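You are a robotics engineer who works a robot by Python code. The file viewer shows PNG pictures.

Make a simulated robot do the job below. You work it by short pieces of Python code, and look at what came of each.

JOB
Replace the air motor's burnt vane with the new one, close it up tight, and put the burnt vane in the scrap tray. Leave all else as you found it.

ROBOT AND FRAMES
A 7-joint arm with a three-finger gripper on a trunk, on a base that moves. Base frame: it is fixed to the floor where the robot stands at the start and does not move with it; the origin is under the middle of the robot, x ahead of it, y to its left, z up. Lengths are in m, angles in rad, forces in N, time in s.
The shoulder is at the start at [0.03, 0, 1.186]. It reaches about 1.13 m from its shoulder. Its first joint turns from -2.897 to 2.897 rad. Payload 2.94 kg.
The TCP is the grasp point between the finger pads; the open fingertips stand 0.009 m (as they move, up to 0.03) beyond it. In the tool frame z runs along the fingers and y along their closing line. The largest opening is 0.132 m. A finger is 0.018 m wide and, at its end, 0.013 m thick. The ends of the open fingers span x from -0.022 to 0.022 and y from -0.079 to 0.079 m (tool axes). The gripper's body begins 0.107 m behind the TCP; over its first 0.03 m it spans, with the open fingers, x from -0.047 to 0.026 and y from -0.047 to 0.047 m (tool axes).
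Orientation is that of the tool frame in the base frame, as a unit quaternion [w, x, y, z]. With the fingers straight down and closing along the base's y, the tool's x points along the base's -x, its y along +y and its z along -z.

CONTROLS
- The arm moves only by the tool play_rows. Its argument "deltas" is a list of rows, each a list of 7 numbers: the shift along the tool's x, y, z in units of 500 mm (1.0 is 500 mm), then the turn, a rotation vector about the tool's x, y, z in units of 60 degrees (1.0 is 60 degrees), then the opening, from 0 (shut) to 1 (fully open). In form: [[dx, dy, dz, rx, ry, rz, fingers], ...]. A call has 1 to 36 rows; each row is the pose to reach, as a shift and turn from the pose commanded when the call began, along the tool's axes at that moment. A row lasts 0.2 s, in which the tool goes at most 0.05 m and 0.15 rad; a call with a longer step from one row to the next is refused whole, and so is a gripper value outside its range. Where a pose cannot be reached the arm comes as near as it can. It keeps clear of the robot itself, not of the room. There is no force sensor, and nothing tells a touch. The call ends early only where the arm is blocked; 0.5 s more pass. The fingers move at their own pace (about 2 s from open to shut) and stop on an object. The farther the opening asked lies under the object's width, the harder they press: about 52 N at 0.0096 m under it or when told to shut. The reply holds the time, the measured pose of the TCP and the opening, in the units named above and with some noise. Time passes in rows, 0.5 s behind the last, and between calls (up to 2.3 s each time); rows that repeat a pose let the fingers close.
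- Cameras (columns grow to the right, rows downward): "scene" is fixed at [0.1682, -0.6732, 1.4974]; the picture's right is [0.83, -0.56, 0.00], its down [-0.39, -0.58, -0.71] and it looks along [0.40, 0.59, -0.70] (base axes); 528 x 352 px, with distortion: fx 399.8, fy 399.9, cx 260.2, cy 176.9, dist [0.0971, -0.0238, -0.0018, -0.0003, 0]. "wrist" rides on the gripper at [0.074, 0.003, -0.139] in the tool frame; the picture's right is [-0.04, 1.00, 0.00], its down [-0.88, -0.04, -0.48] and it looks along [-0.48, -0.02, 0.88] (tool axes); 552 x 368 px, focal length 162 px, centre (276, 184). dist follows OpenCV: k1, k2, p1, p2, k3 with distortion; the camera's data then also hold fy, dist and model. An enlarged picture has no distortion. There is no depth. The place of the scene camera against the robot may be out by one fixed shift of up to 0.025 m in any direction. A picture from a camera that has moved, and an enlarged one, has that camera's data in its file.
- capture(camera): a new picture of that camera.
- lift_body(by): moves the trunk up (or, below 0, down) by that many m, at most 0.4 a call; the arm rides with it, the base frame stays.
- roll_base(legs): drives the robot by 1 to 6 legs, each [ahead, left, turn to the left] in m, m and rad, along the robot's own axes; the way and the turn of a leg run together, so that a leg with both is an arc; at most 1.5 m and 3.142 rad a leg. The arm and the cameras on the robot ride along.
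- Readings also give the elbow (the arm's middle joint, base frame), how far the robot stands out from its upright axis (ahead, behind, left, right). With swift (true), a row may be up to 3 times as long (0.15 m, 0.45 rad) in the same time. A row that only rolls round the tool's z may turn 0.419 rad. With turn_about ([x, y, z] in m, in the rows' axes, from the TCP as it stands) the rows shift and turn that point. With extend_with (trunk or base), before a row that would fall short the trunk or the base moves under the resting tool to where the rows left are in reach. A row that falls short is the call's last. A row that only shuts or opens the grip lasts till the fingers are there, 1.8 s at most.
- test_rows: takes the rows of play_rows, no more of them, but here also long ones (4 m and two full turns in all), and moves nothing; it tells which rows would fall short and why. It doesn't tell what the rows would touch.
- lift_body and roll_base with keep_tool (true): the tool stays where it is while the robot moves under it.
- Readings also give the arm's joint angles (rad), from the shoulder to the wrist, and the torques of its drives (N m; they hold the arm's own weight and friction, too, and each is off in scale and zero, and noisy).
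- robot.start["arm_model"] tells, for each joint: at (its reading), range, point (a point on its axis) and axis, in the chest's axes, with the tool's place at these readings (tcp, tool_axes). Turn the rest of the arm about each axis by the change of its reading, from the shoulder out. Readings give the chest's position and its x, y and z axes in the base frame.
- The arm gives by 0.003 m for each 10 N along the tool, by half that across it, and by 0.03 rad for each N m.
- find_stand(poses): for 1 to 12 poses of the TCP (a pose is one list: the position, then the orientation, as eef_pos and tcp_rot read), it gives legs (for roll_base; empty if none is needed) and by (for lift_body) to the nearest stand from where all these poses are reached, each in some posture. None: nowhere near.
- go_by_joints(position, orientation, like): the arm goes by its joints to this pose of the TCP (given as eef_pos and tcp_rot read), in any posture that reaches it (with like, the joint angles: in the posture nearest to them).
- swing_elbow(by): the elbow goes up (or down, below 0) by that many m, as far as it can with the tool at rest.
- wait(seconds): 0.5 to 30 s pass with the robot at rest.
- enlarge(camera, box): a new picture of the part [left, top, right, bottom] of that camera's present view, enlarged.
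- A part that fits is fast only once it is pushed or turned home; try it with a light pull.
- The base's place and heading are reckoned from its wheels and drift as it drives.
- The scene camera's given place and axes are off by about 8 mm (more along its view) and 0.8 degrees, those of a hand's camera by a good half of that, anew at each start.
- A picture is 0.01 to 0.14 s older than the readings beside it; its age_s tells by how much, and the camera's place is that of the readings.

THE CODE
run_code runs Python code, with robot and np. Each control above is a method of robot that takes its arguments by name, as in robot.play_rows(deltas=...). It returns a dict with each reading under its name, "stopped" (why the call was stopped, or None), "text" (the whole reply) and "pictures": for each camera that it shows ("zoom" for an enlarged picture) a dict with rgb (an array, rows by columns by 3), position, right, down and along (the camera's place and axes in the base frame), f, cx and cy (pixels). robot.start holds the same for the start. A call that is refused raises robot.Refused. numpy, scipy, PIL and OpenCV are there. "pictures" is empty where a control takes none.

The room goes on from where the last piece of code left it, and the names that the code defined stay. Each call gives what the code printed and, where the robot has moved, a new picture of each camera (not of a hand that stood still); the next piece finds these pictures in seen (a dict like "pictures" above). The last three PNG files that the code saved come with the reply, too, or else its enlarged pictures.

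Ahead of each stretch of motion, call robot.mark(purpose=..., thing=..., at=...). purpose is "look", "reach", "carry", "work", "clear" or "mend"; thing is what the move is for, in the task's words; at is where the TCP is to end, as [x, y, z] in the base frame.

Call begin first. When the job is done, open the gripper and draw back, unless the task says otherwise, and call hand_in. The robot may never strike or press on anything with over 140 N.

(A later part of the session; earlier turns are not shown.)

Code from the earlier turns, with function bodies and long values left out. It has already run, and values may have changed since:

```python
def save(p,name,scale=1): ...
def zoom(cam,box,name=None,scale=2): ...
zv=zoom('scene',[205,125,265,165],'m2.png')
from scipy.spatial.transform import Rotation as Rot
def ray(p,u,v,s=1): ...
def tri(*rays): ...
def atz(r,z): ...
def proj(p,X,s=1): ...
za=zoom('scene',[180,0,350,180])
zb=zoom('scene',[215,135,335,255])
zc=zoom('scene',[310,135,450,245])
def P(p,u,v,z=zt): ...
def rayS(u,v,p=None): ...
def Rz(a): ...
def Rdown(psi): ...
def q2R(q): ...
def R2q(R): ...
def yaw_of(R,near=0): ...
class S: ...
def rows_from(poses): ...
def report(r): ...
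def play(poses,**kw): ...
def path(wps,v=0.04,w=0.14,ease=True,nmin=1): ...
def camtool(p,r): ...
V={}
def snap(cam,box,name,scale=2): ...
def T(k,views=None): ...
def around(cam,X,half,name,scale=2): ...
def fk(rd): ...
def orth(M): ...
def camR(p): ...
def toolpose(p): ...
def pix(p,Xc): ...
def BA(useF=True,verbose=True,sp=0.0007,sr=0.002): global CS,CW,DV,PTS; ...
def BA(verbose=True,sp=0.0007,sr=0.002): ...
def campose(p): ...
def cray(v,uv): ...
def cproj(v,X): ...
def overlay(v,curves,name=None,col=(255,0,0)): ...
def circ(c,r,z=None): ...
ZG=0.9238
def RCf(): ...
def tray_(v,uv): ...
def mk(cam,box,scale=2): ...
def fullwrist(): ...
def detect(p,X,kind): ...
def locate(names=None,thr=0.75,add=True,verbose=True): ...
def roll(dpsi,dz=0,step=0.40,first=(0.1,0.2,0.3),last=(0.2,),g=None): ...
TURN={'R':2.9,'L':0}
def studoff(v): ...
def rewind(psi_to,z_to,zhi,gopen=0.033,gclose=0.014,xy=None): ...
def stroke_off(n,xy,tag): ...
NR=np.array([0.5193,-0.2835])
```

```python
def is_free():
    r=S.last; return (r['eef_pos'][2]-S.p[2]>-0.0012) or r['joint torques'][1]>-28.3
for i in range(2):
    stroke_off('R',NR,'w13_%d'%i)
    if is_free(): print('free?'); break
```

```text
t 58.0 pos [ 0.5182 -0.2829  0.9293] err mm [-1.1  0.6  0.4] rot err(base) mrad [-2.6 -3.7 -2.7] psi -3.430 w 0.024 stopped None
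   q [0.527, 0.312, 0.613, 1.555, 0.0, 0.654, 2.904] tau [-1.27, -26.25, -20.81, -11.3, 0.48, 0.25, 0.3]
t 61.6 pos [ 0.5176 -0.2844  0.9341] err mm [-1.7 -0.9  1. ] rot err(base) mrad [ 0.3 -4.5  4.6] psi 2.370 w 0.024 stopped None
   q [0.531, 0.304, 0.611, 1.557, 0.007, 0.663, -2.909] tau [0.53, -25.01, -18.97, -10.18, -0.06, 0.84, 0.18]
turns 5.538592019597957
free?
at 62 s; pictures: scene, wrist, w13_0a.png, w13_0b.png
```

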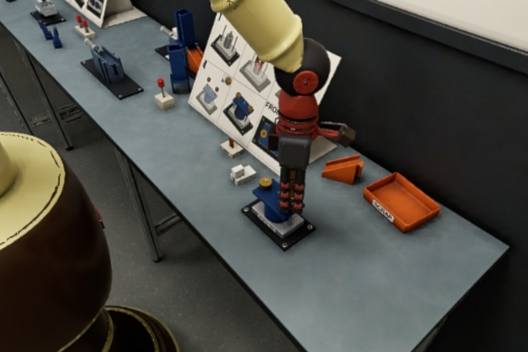

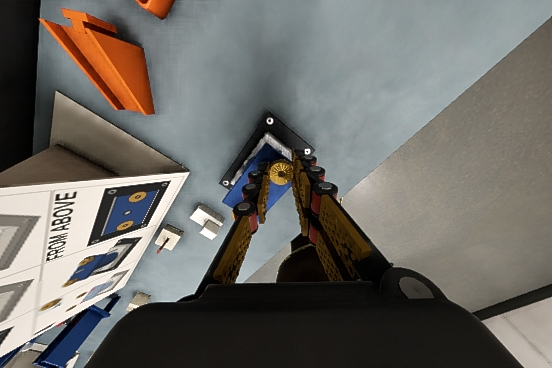

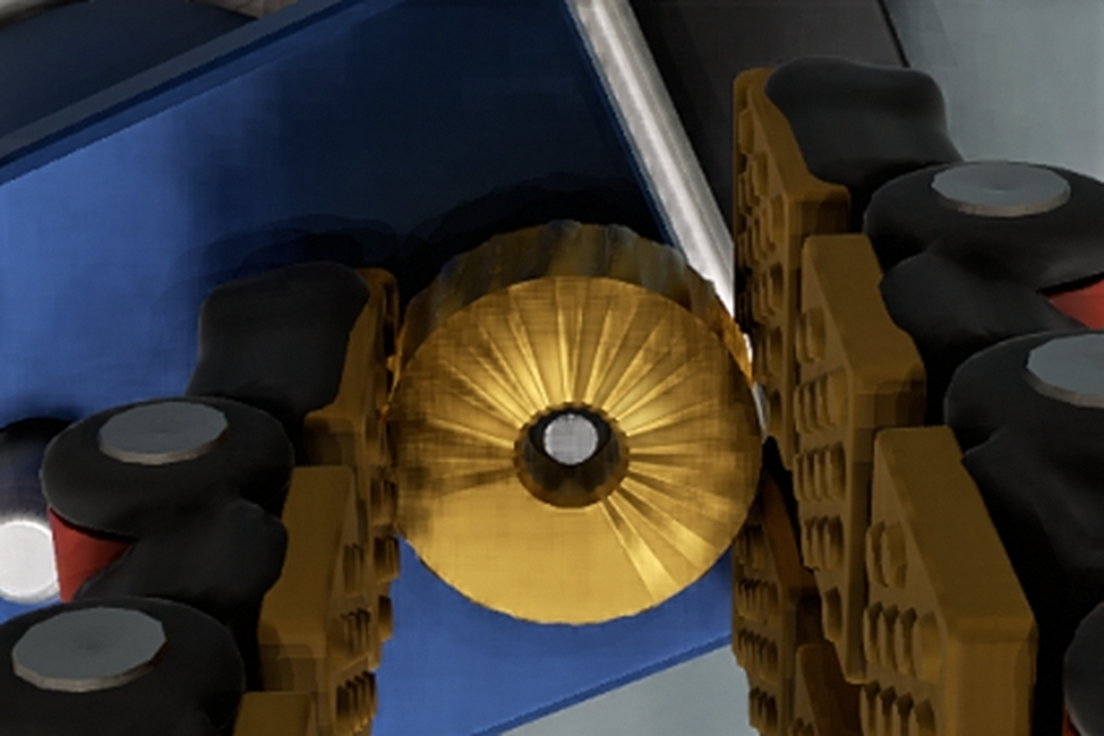

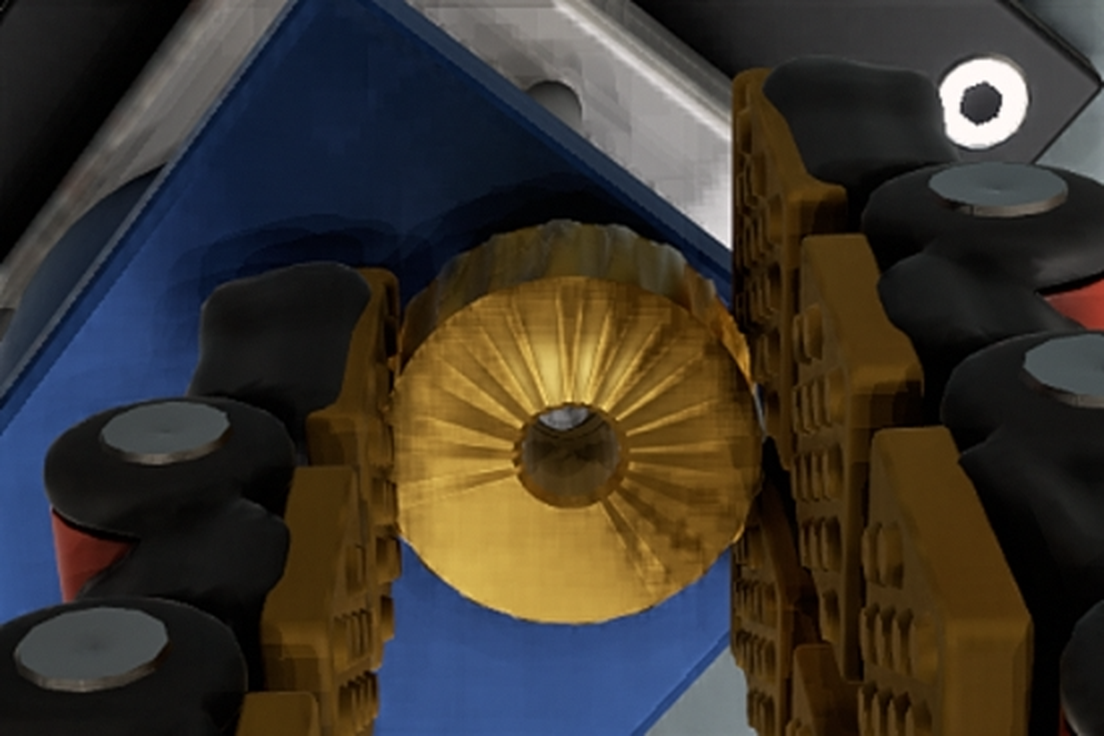

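```python
for n,p in (('za',za),('zb',zb),('zc',zc),('zv',zv)): p['cam']='scene';p['scale']=2;V[n]=p
print('card corner',tri(cray('w1',(981,312)),cray('w3',(201,154)),cray('s1',(561,410))))
print('orange corner',tri(cray('w2tray',(259,123)),cray('zc',(358,320))))
print('blk-- bottom',tri(cray('w0',(153,168)),cray('s0',(582,674))))
print('blk-+ ',tri(cray('w1',(530,41)),cray('s0',(230,347))))
print('blk+- bottom',tri(cray('w3',(696,88)),cray('s0',(829,495))))
print('white bottom',tri(cray('w3',(258,445)),cray('s1',(177,465))))
print('alu-- top',tri(cray('w0',(259,261)),cray('s0',(566,536)),cray('w5f',(366,163))))
print('stud bottom',tri(cray('w0',(290,338)),cray('s0',(629,453))))
print('tray rim',tri(cray('w2tray',(362,272)),cray('zc',(440,338))),tri(cray('w2tray',(463,683)),cray('zc',(706,582))),tri(cray('w2tray',(829,485)),cray('zc',(910,464))))
sc=seen['scene']; o,Rw=campose(V['s0'])
for uv in [(509,247),(415,350),(232,268),(300,350),(130,150)]:
    o0,d=rayS(*uv); d=Rot.from_rotvec(CS[3:]).as_matrix()@d; print(uv,atz((o,d),0.82))
```

```text
card corner (array([ 0.6008, -0.1523,  0.8236]), [0.0003, 0.0012, 0.0014])
orange corner (array([ 0.7248, -0.2575,  0.8197]), [0.0003, 0.0003])
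blk-- bottom (array([ 0.4788, -0.3193,  0.8196]), [0.0002, 0.0002])
blk-+  (array([ 0.4649, -0.176 ,  0.8181]), [0.0, 0.0])
blk+- bottom (array([ 0.5662, -0.3111,  0.8204]), [0.0005, 0.0005])
white bottom (array([ 0.4995, -0.1077,  0.8214]), [0.0003, 0.0003])
alu-- top (array([ 0.4902, -0.2961,  0.8432]), [0.0004, 0.0004, 0.0002])
stud bottom (array([ 0.5188, -0.2845,  0.8447]), [0.0005, 0.0005])
tray rim (array([ 0.7173, -0.2993,  0.8498]), [0.0002, 0.0002]) (array([ 0.7114, -0.4245,  0.8475]), [0.0003, 0.0003]) (array([ 0.8048, -0.4299,  0.8495]), [0.0005, 0.0005])
(509, 247) [ 0.8547 -0.5602  0.82  ]
(415, 350) [ 0.5387 -0.5941  0.82  ]
(232, 268) [ 0.3706 -0.2916  0.82  ]
(300, 350) [ 0.3818 -0.4894  0.82  ]
(130, 150) [0.3411 0.1609 0.82  ]
at 62 s; pictures: none, as the robot has not moved
```

```python
ZT=0.820
PARK_R=np.array([0.505,-0.385])
robot.mark(purpose='carry',thing='near thumb nut to the table',at=[*PARK_R,0.8508])
ps=path([([*NR,0.950],2.25,S.g),([0.515,-0.305,0.953],1.8,S.g),([0.508,-0.36,0.935],1.0,S.g),([0.505,-0.383,0.89],0.3,S.g),([*PARK_R,0.861],-0.1,S.g),([*PARK_R,0.8508],-0.15,S.g)],v=0.012,w=0.145)
print(len(ps)); r=play(ps)
around('scene',[*PARK_R,0.84],40,'s14'); snap('wrist',[225,125,335,198],'w14');
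```

```text
20
t 66.1 pos [ 0.5036 -0.3861  0.8508] err mm [-1.4 -1.1  0. ] rot err(base) mrad [ 2.1  1.8 -6.2] psi -0.150 w 0.0136 stopped None
   q [0.684, 0.525, 0.613, 1.386, 0.0, 0.614, -0.531] tau [0.27, -29.24, -21.54, -11.41, -0.1, 0.22, 0.22]
at 66 s; pictures: scene, wrist, s14.png, w14.png
```

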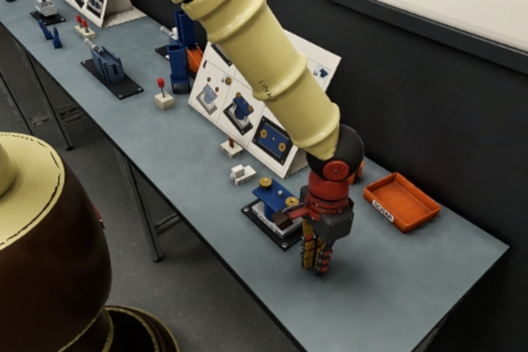

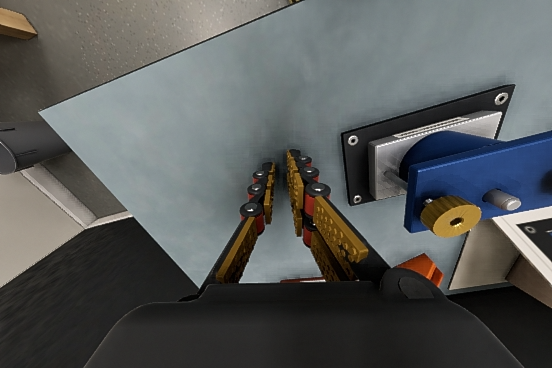

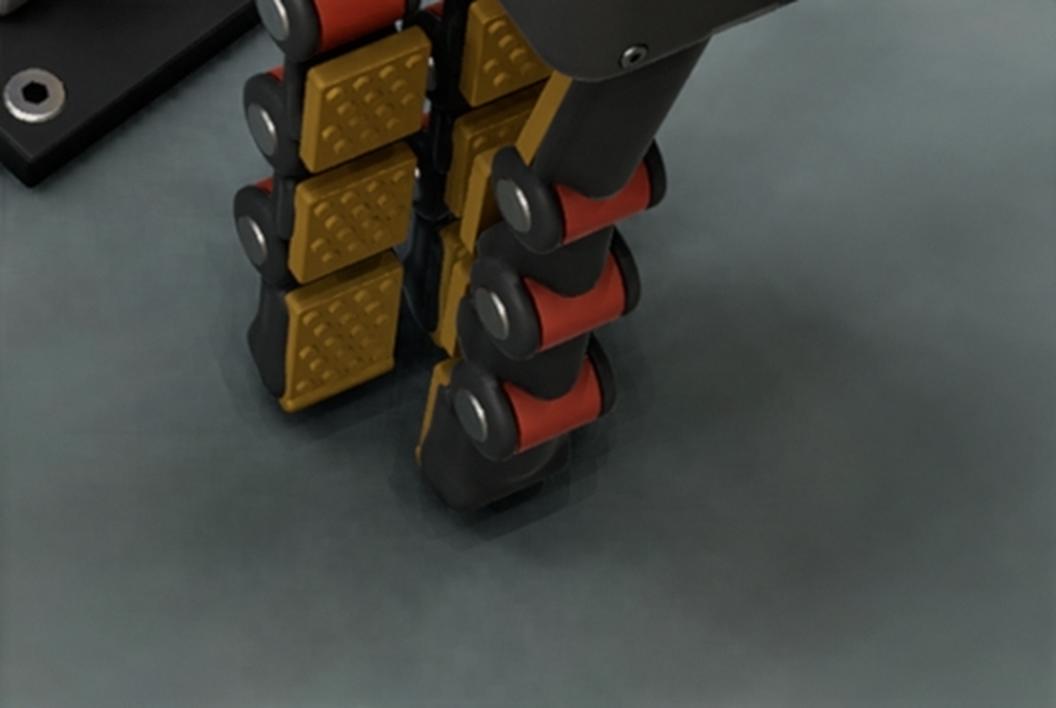

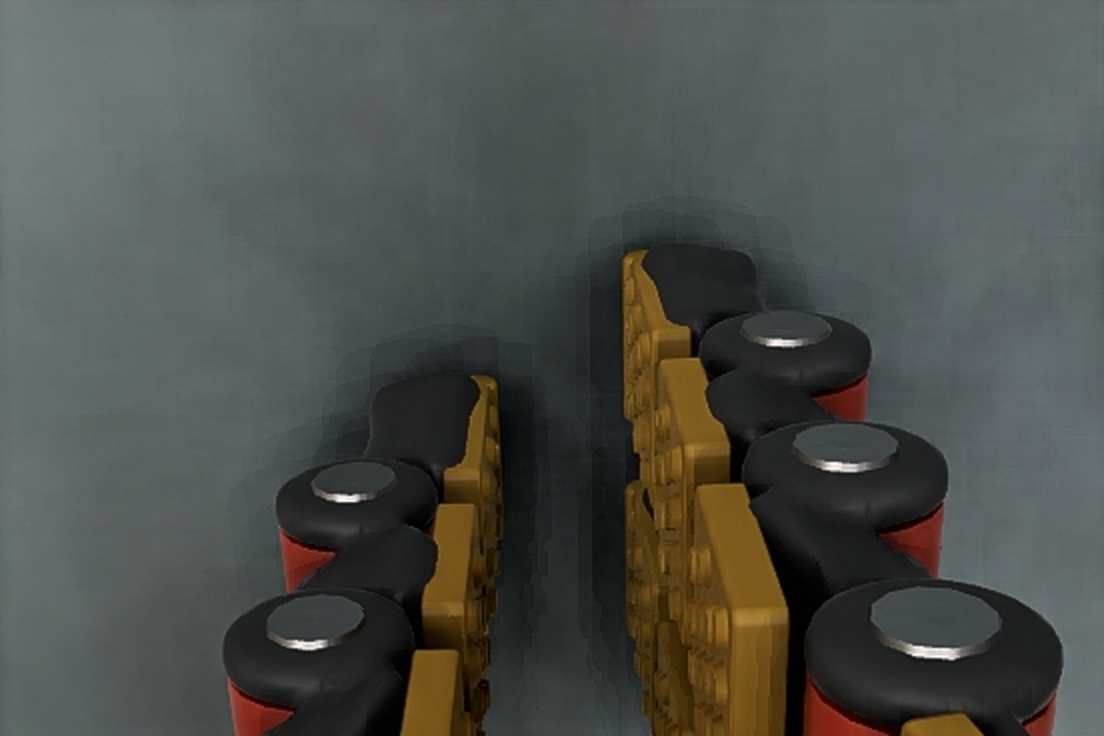

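```python
tp,Rt=locate(['scr++','scr+-','scr-+','scr--','shaft'])
around('scene',[0.517,-0.265,0.90],35,'s15'); around('wrist',[0.519,-0.275,0.90],55,'w15');
sR=PTS['studR']
overlay('w15',[circ(sR,0.0126,z) for z in (0.908,0.918)]); 
```

```text
locate []
  true [ 0.5041 -0.3858  0.8506] true-cmd mm [-0.9 -0.8 -0.2] rot mrad [ 1.2  0.9 -3.9]
at 66 s; pictures: s15.png, w15.png, w15_o.png
```

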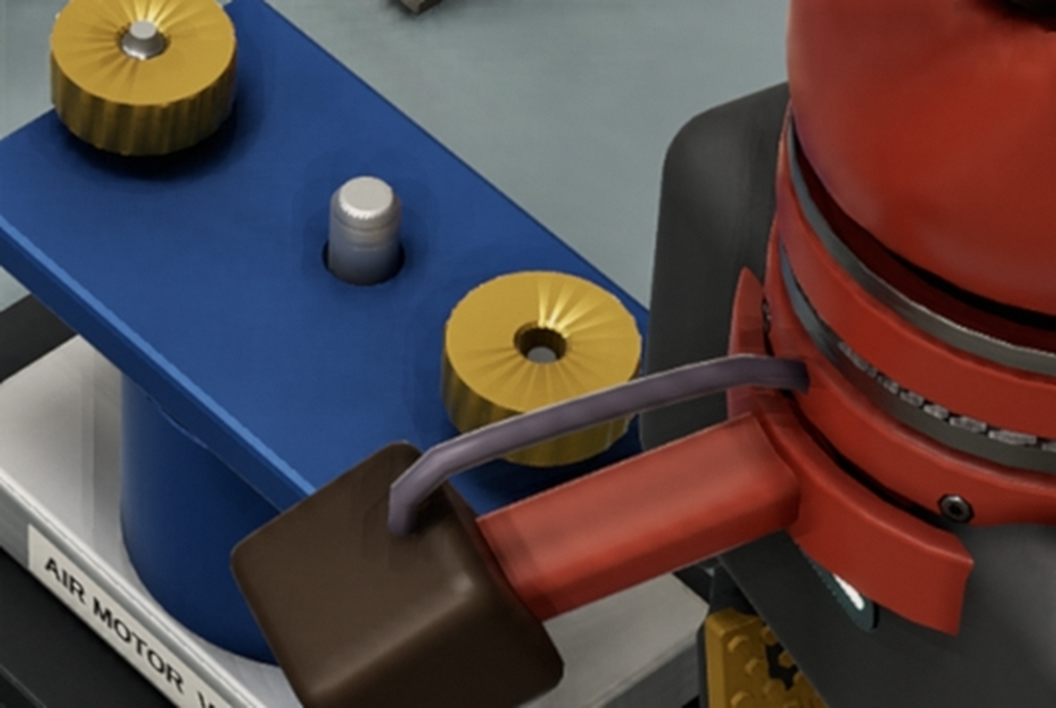

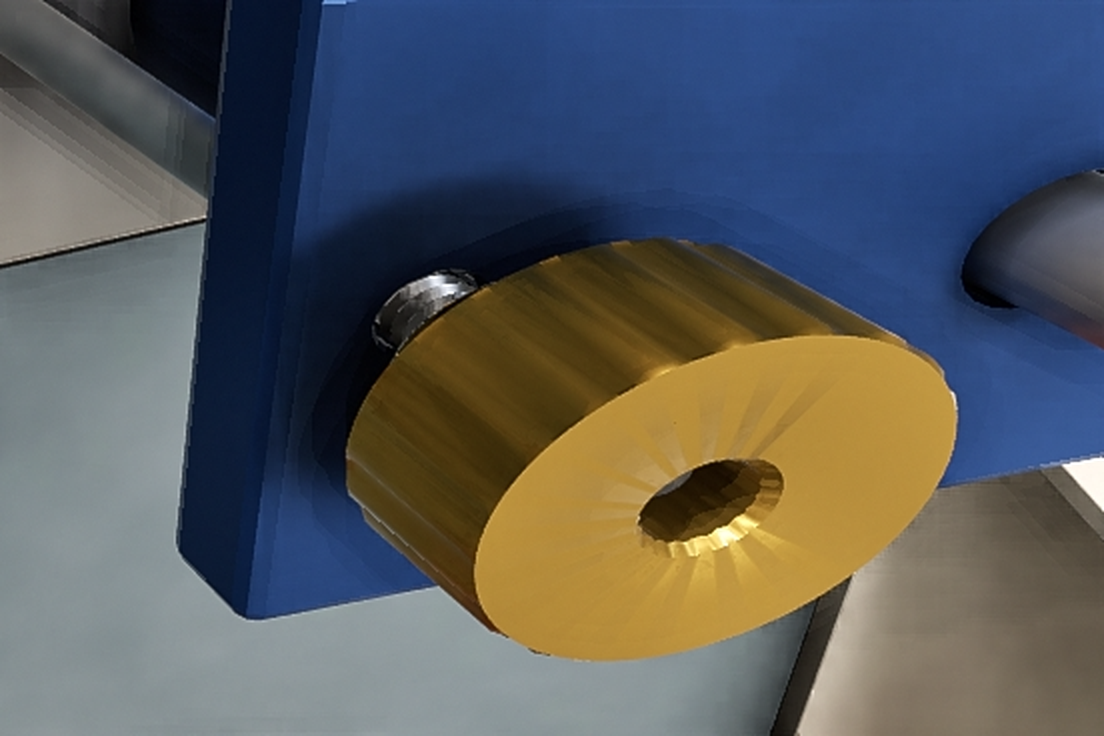

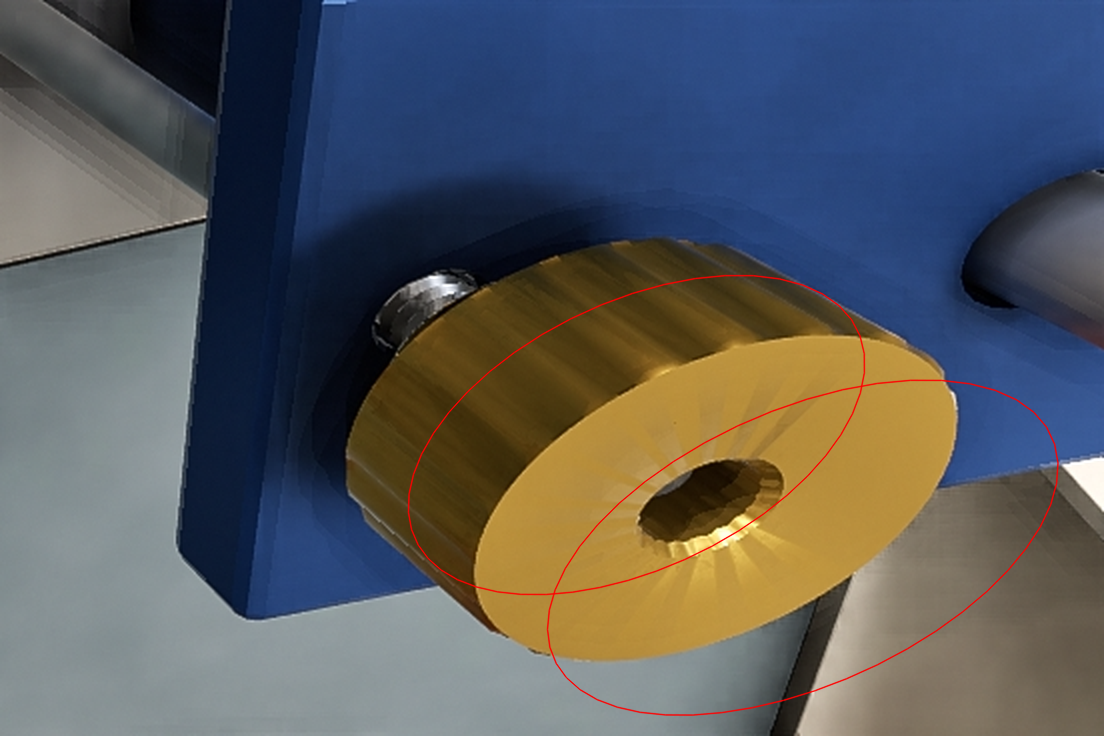

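```python
c,e=tri(cray('w15',(710,508)),cray('s15',(541,343))); print('nut top centre',c,e)
def ang(v,uv,c): d=atz(cray(v,uv),c[2])-c; return np.degrees(np.arctan2(d[1],d[0]))
c15=atz(cray('w15',(710,508)),c[2])
print('now: smooth sector edges',ang('w15',(830,375),c15),ang('w15',(752,600),c15))
c13=atz(cray('w13_0b',(571,455)),0.9175); print('before',c13,ang('w13_0b',(660,590),c13),ang('w13_0b',(410,492),c13))
c4=atz(cray('w3f',(552,376)),0.908); print('at first',ang('w3f',(577,285),c4),ang('w3f',(640,420),c4))
overlay('w15',[circ(c15,0.0126,z) for z in (c[2],c[2]-0.010)]+[circ(c15,0.003,0.8935),circ(c15,0.006,0.899)])
print(S.log[-1][3]['text'])
```

```text
nut top centre [ 0.5187 -0.2843  0.9137] [0.0002, 0.0002]
now: smooth sector edges 159.64149312986584 30.061212431477557
before [ 0.5182 -0.2838  0.9175] 165.19902066640563 58.00008881801529
at first -32.95794391403688 -136.70373035545728
time_s: 66.1
eef_pos: [0.5036, -0.3861, 0.8508]
tcp_rot: [-0.001, 0.078, 0.997, 0.001]
gripper_width: 0.0136
joint angles: [0.684, 0.525, 0.613, 1.386, 0.0, 0.614, -0.531]
joint torques: [0.27, -29.24, -21.54, -11.41, -0.1, 0.22, 0.22]
elbow: [0.2892, -0.2095, 1.4338]
joints allow a turn about the tool's z of: [3.491, -2.443]
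trunk travel left (down, up): [-0.25, 0.29]
robot x, y, heading: [-0.0001, -0.0004, 0.001]
stands out: [0.571, 0.27, 0.27, 0.451]
chest position: [0.0044, -0.0023, 1.1852]
chest axes: [[1.0, 0.0, -0.0044], [0.0, 1.0, 0.0023], [0.0044, -0.0023, 1.0]]
at 66 s; pictures: w15_o.png
```

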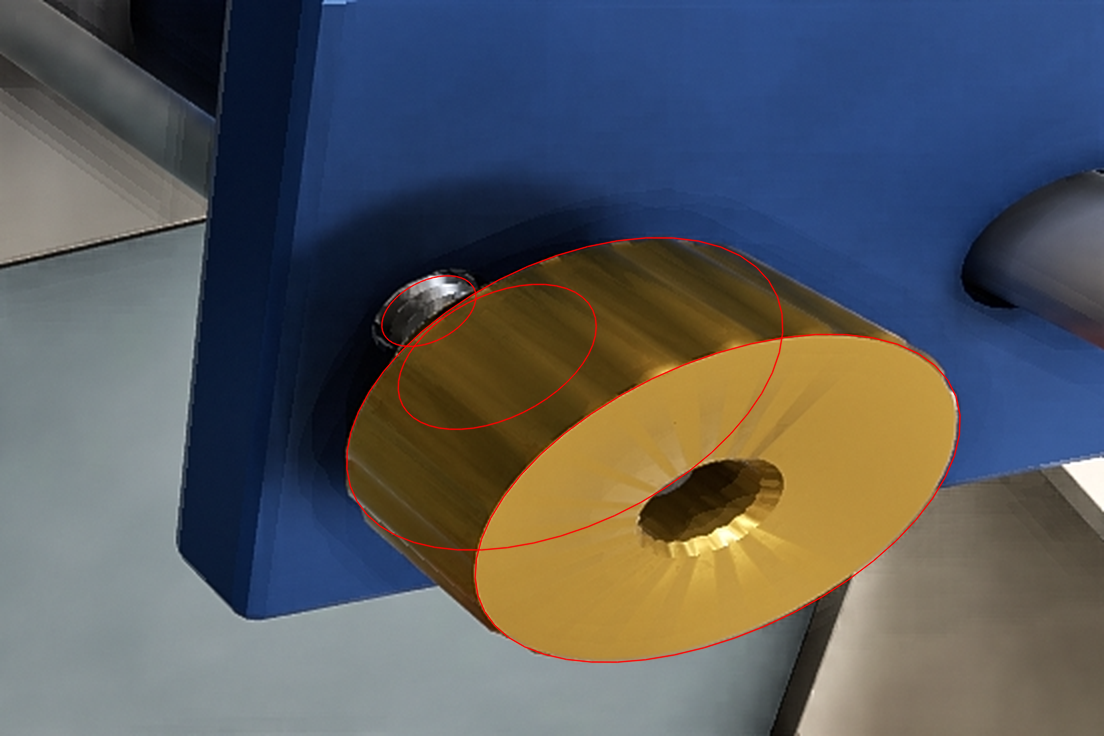

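```python
robot.mark(purpose='mend',thing='regrip the near thumb nut, which slipped back onto its stud',at=[*NR,0.9265])
ps=path([([0.506,-0.38,0.90],-0.2,0.025),([0.510,-0.355,0.945],-0.35,0.036),([0.5185,-0.295,0.958],-0.55,0.036),([*NR,0.952],-0.6,0.036)],v=0.03,w=0.145)
ps+=[(np.array([*NR,z]),Rdown(-0.6),0.034) for z in (0.944,0.934,0.9265)]
ps+=[(np.array([*NR,0.9265]),Rdown(-0.6),0.014)]
r=play(ps)
snap('wrist',[245,145,315,192],'w16a');
robot.mark(purpose='mend',thing='turn the near thumb nut free and lift it',at=[*NR,0.9335])
r=play(roll(1.6,dz=0.003,first=(0.2,),last=(0.3,))+[(np.array([*NR,0.9265+0.003+0.002*(i+1)]),Rdown(1.0+0.14*(i+1)),0.014) for i in range(2)])
snap('wrist',[245,145,315,192],'w16b');
around('scene',[0.517,-0.275,0.91],35,'s16');
```

```text
t 69.3 pos [ 0.5184 -0.2847  0.9265] err mm [-0.9 -1.2  0. ] rot err(base) mrad [ 3.8 -1.2 -1.1] psi -0.600 w 0.0242 stopped None
   q [0.534, 0.316, 0.614, 1.55, 0.01, 0.66, 0.061] tau [2.68, -26.02, -21.14, -11.41, -0.59, 0.08, 0.33]
t 71.1 pos [ 0.5186 -0.283   0.9333] err mm [-0.7  0.5 -0.2] rot err(base) mrad [-6.  -2.   2.6] psi 1.280 w 0.0242 stopped None
   q [0.527, 0.302, 0.613, 1.557, -0.003, 0.658, -1.806] tau [0.6, -25.95, -20.24, -10.96, 0.05, 0.91, 0.34]
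at 71 s; pictures: scene, wrist, w16a.png, w16b.png, s16.png
```

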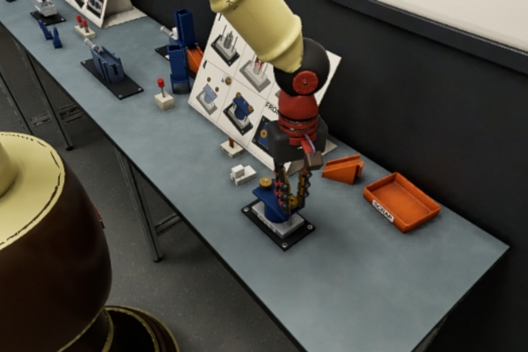

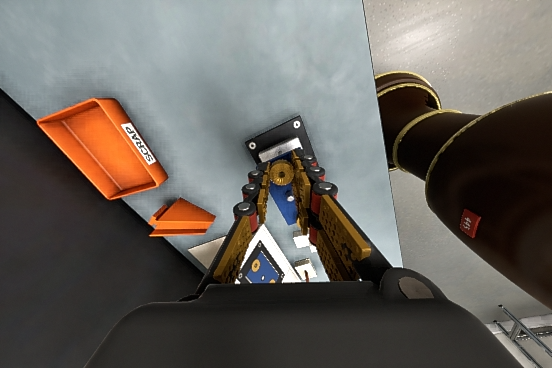

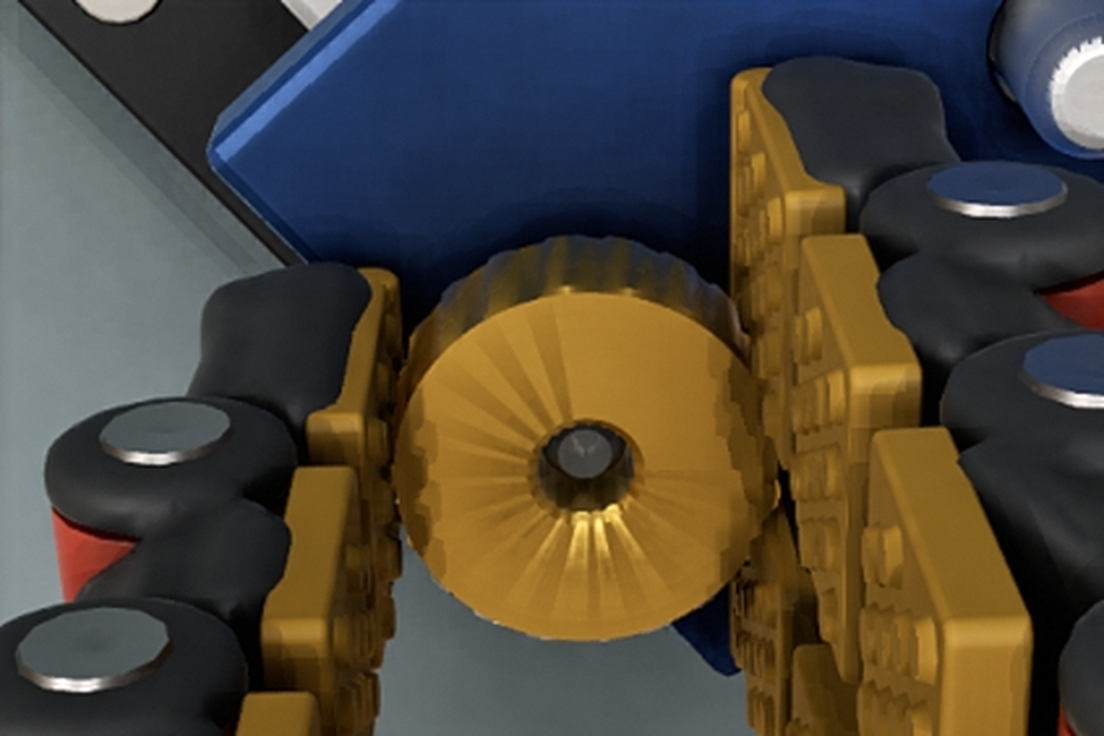

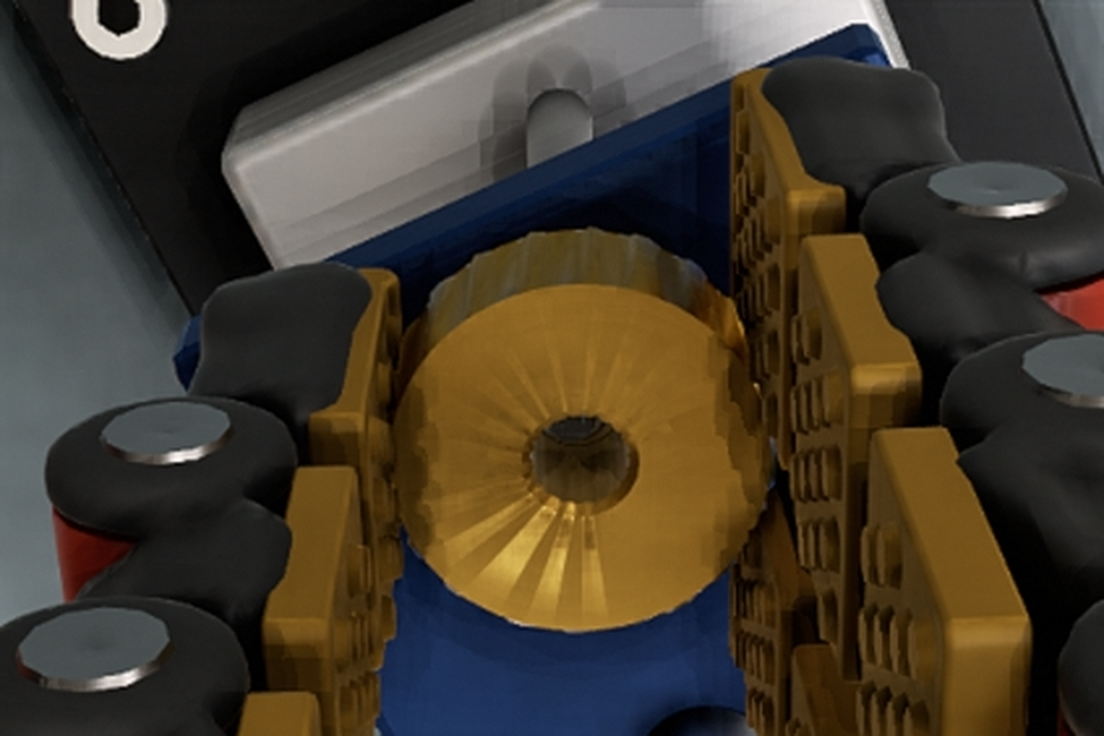

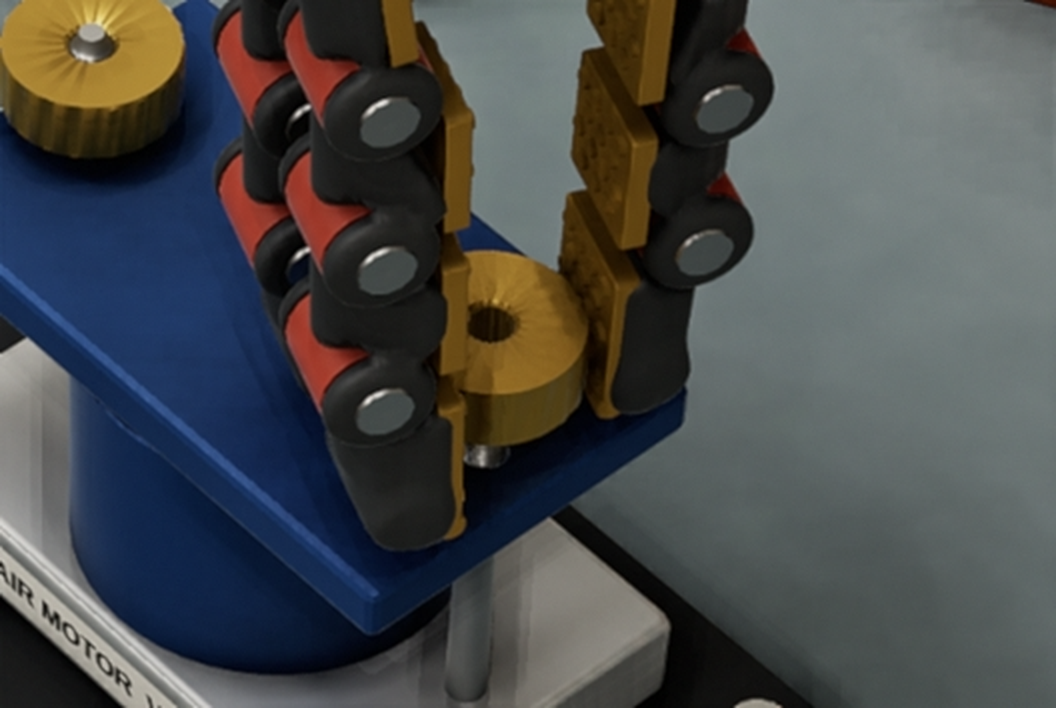

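```python
tp,Rt=locate(['scr++','scr+-','scr-+','scr--','shaft'],thr=0.7)
around('scene',[0.519,-0.284,0.895],22,'s17');
c,e=tri(cray('w16b',(583,460)),cray('s16',(493,324))); print('nut top centre',c,e,'in tool',Rt.T@(c-tp))
sR=PTS['studR']
overlay('s17',[circ(c,0.0126),circ(c,0.0126,c[2]-0.010),circ(sR,0.003,0.8935),circ(sR,0.0028,0.8447),np.array([[*sR[:2],0.8447],sR])])
snap('wrist',[225,110,335,183],'w17');
```

```text
locate [('scr+-', 0.79, 0.6), ('scr--', 0.87, 4.1), ('shaft', 0.87, 2.6)]
  true [ 0.5192 -0.284   0.9331] true-cmd mm [-0.1 -0.5 -0.4] rot mrad [-3.6  0.8 -1.4]
nut top centre [ 0.5186 -0.2839  0.9179] [0.0003, 0.0003] in tool [0.     0.0005 0.0152]
at 71 s; pictures: s17.png, s17_o.png, w17.png
```

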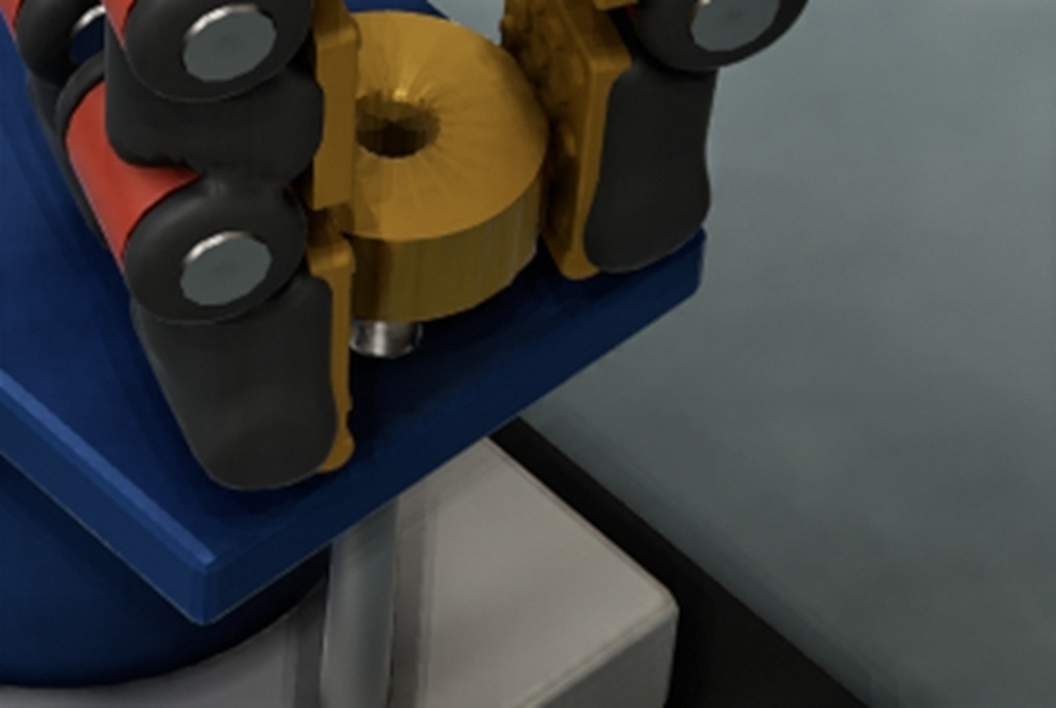

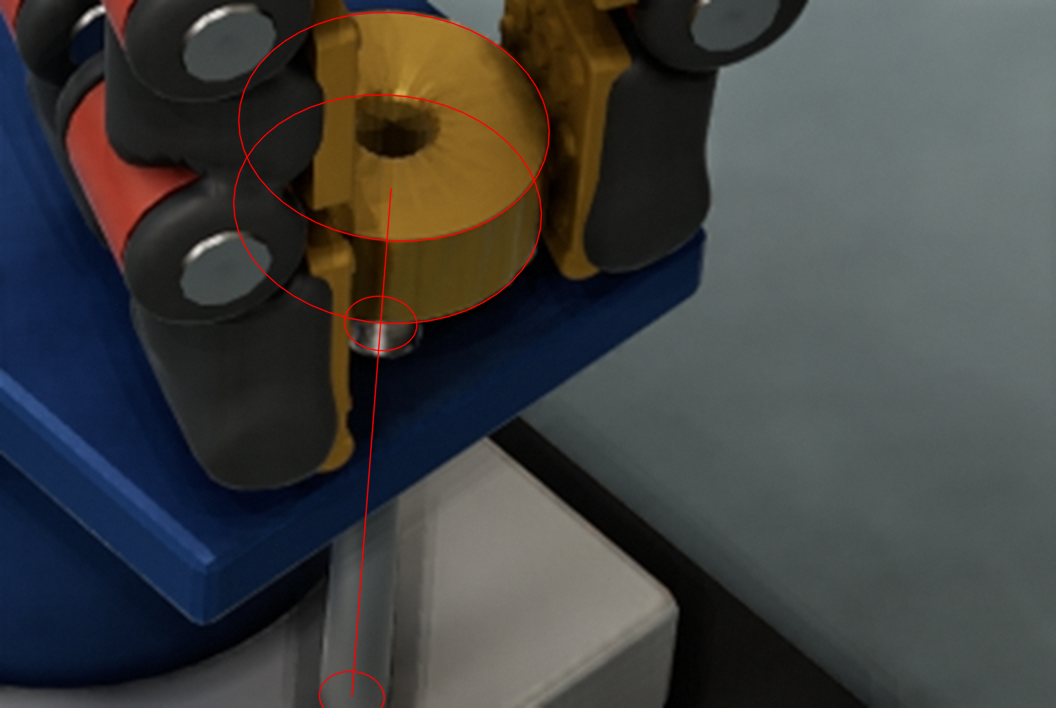

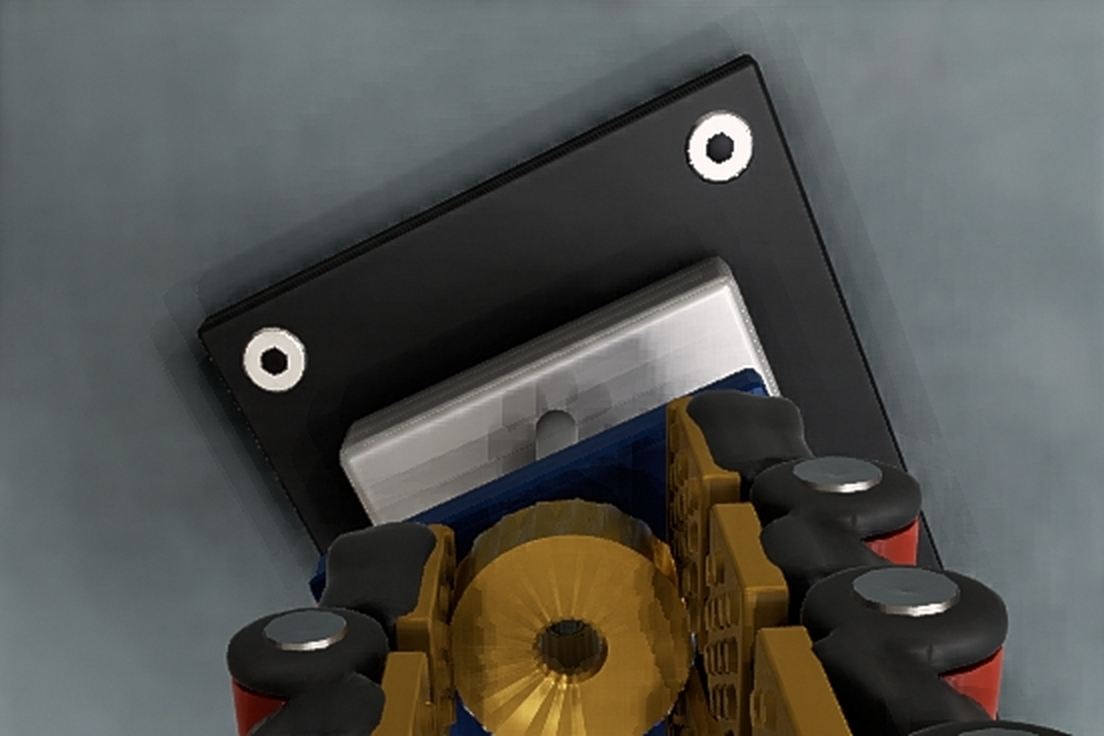

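```python
robot.mark(purpose='carry',thing='near thumb nut up off its stud',at=[*NR,0.9475])
z0=S.p[2];a0=S.psi
r=play([(np.array([*NR,z0+0.0028*(i+1)]),Rdown(a0+0.03*(i+1)),0.014) for i in range(5)])
snap('wrist',[245,145,315,192],'w18');
around('scene',[0.519,-0.284,0.912],26,'s18');
```

```text
t 72.5 pos [ 0.5193 -0.2841  0.9477] err mm [ 0.  -0.6  0.2] rot err(base) mrad [-2.8  0.2  3.5] psi 1.430 w 0.0242 stopped None
   q [0.527, 0.288, 0.599, 1.559, -0.002, 0.691, -1.958] tau [0.45, -25.31, -21.23, -12.07, -0.09, 0.19, 0.28]
at 72 s; pictures: scene, wrist, w18.png, s18.png
```

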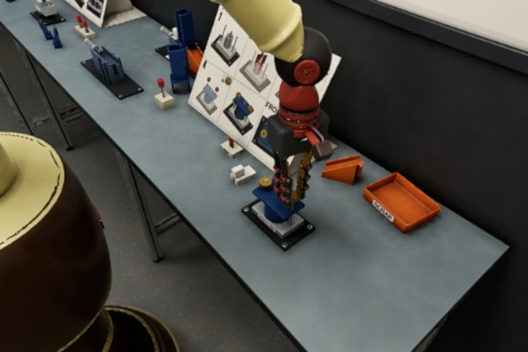

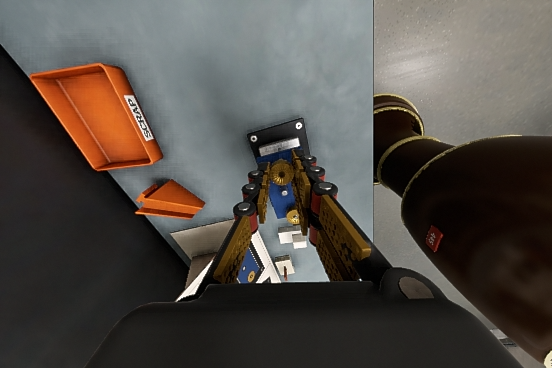

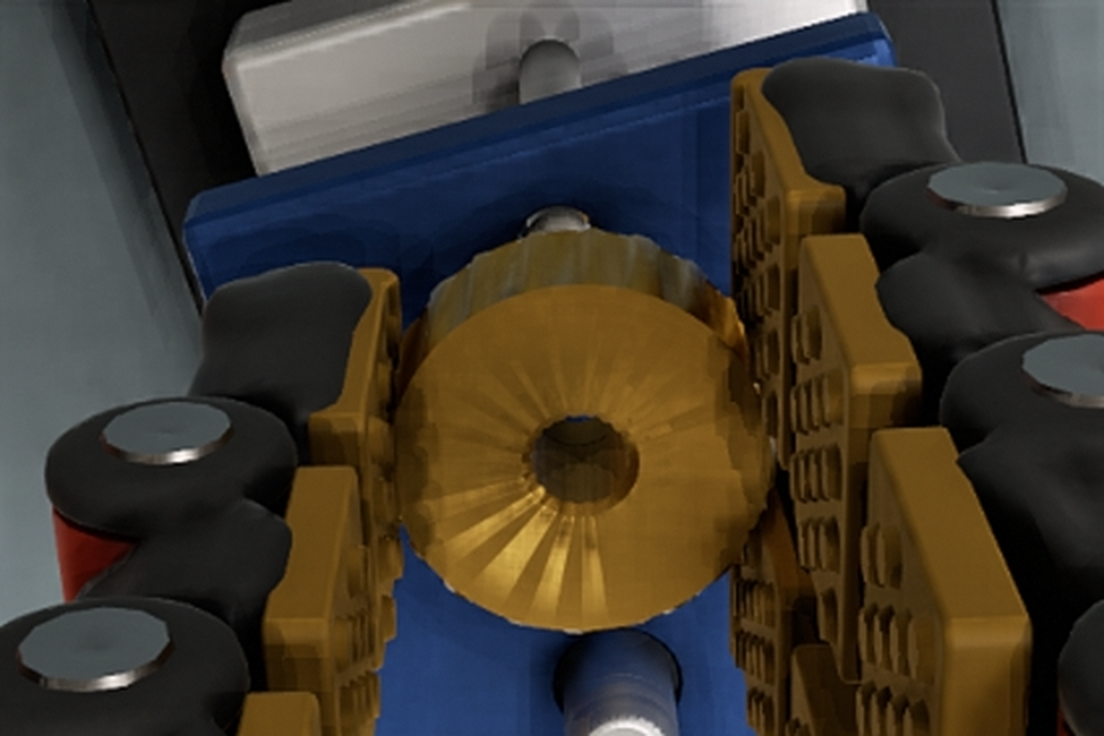

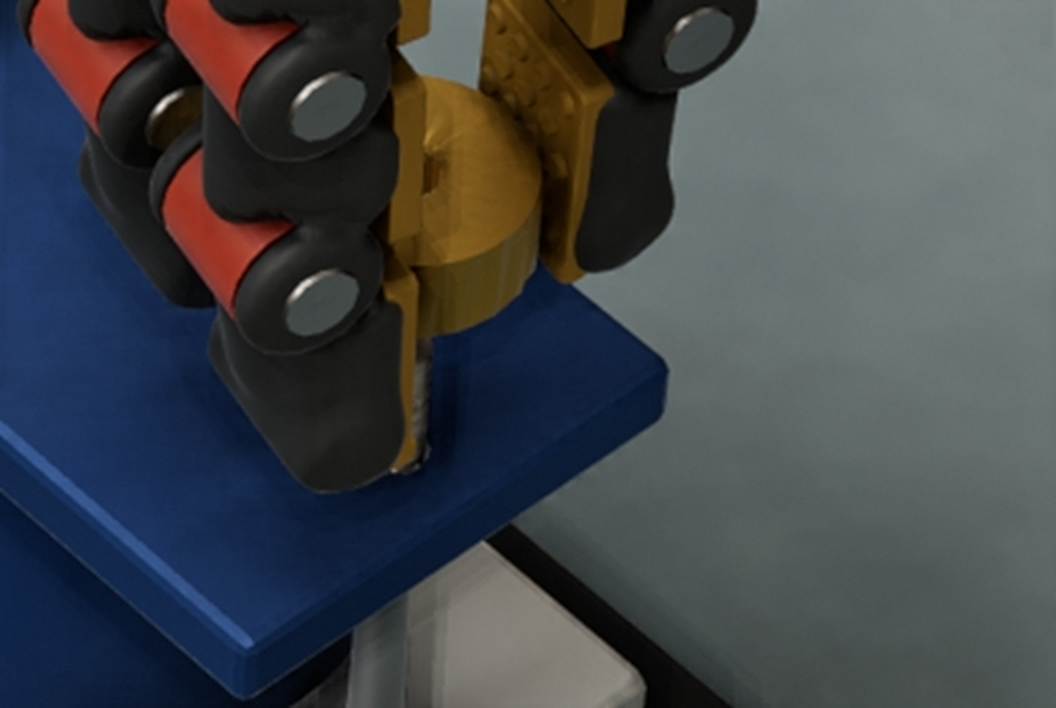

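```python
robot.mark(purpose='carry',thing='near thumb nut to the table',at=[*PARK_R,0.8502])
ps=path([([0.517,-0.30,0.956],1.2,S.g),([0.508,-0.36,0.935],0.6,S.g),([0.505,-0.383,0.89],0.1,S.g),([*PARK_R,0.862],-0.25,S.g)],v=0.022,w=0.145,ease=True)
ps+=[(np.array([*PARK_R,z]),Rdown(-0.3),S.g) for z in (0.855,0.8502)]
print(len(ps)); r=play(ps)
around('scene',[*PARK_R,0.84],30,'s19'); snap('wrist',[245,145,315,192],'w19');
```

```text
15
t 75.8 pos [ 0.5038 -0.3855  0.8504] err mm [-1.2 -0.5  0.2] rot err(base) mrad [-1.7  2.3  2.9] psi -0.300 w 0.0242 stopped None
   q [0.682, 0.525, 0.613, 1.384, -0.003, 0.614, -0.386] tau [0.66, -30.44, -21.78, -11.13, 0.0, 0.16, 0.26]
at 76 s; pictures: scene, wrist, s19.png, w19.png
```

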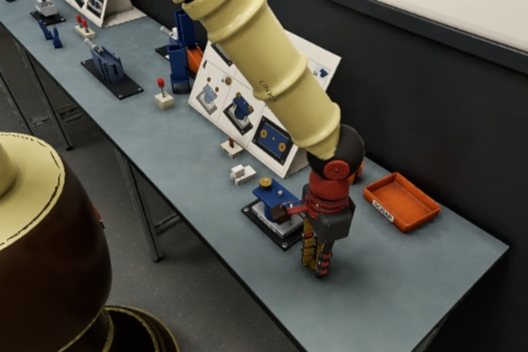

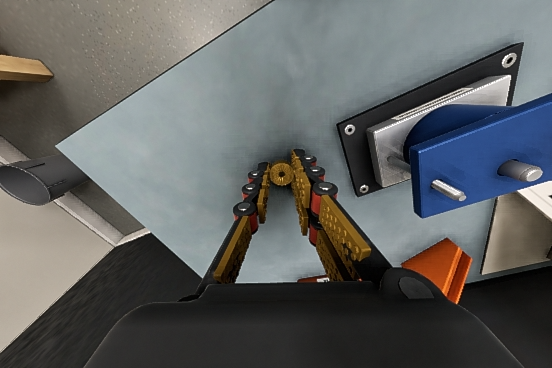

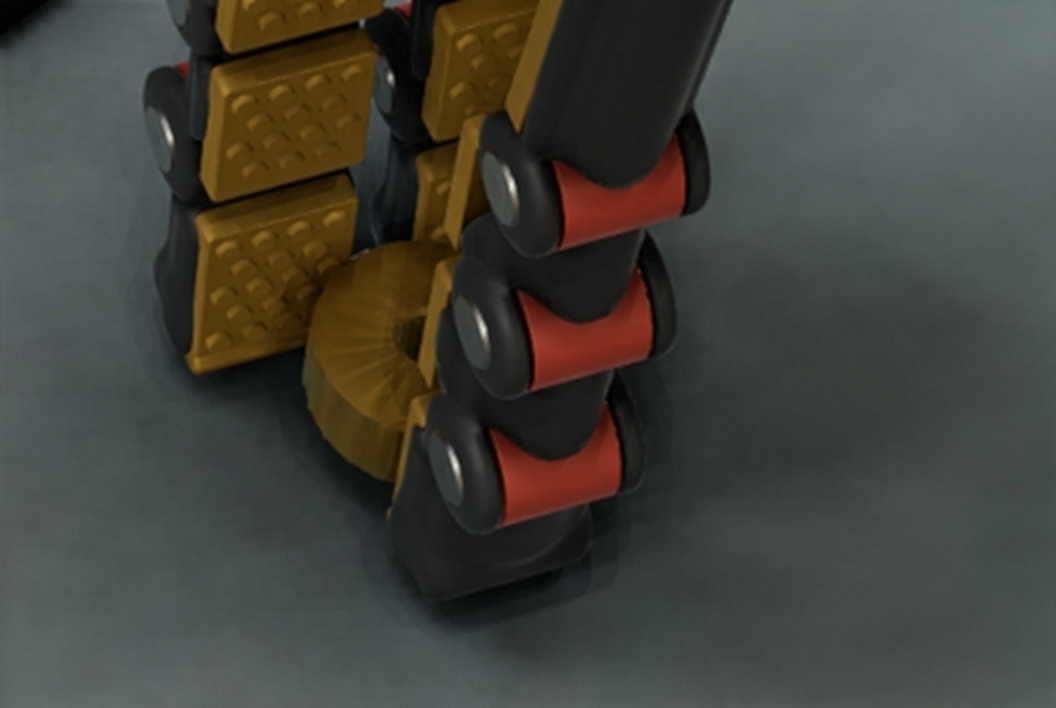

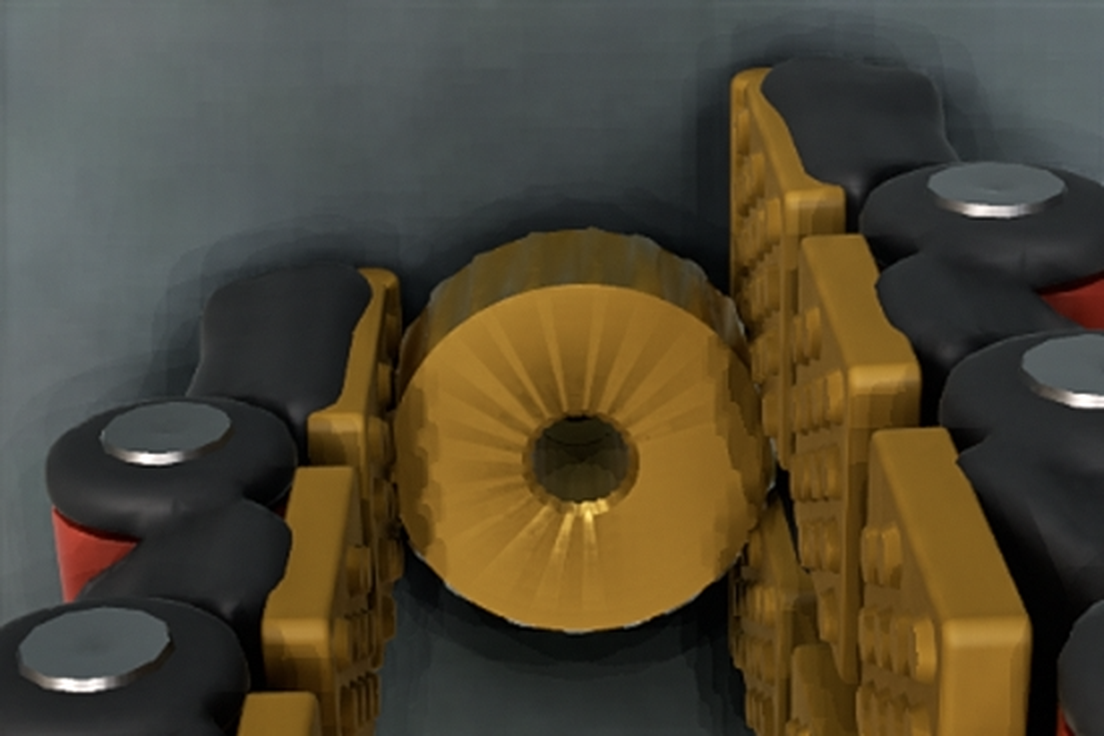

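```python
around('wrist',[0.519,-0.284,0.895],46,'w19stud');
robot.mark(purpose='clear',thing='near thumb nut on the table',at=[*PARK_R,0.88])
r=play([(S.p.copy(),S.R,0.036),(S.p+[0,0,0.008],S.R,0.036),(S.p+[0,0,0.025],Rdown(S.psi-0.1),0.036)])
snap('wrist',[225,125,335,198],'w20')
NL=np.array([0.5117,-0.2041])
robot.mark(purpose='reach',thing='far thumb nut',at=[*NL,ZG])
ps=path([([0.506,-0.375,0.935],-1.0,0.036),([0.508,-0.33,0.962],-1.7,0.035),([0.511,-0.22,0.962],-2.9,0.033),([*NL,0.946],-3.30,0.032)],v=0.03,w=0.147)
print(len(ps)); r=play(ps)
tp,Rt=locate(thr=0.7); print('stud in tool',Rt.T@(PTS['studL']-tp))
snap('wrist',[225,125,335,198],'w21');
```

```text
t 77.5 pos [ 0.5018 -0.3854  0.8768] err mm [-3.2 -0.4  1.6] rot err(base) mrad [-4.3 -1.2  1.3] psi -0.400 w 0.0355 stopped None
   q [0.684, 0.485, 0.602, 1.403, -0.002, 0.644, -0.283] tau [1.55, -28.63, -22.08, -11.72, -0.05, 0.2, 0.17]
21
t 82.1 pos [ 0.511  -0.2031  0.9476] err mm [-0.7  1.   1.6] rot err(base) mrad [-2.   0.2  0.3] psi -3.300 w 0.0325 stopped None
   q [0.4, 0.199, 0.639, 1.663, -0.003, 0.639, 2.901] tau [0.65, -23.23, -20.2, -11.66, 0.06, 0.01, 0.18]
  locate [('scr++', 0.87, 4.6), ('scr+-', 0.79, 1.2), ('studL', 0.76, 1.4), ('studR', 0.77, 0.9), ('shaft', 0.94, 1.0)]
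  true [ 0.5115 -0.2037  0.9464] true-cmd mm [-0.2  0.4  0.4] rot mrad [-1.7  2.1  5.8]
stud in tool [-0.      0.0007  0.0364]
at 82 s; pictures: scene, wrist, w19stud.png, w20.png, w21.png
```

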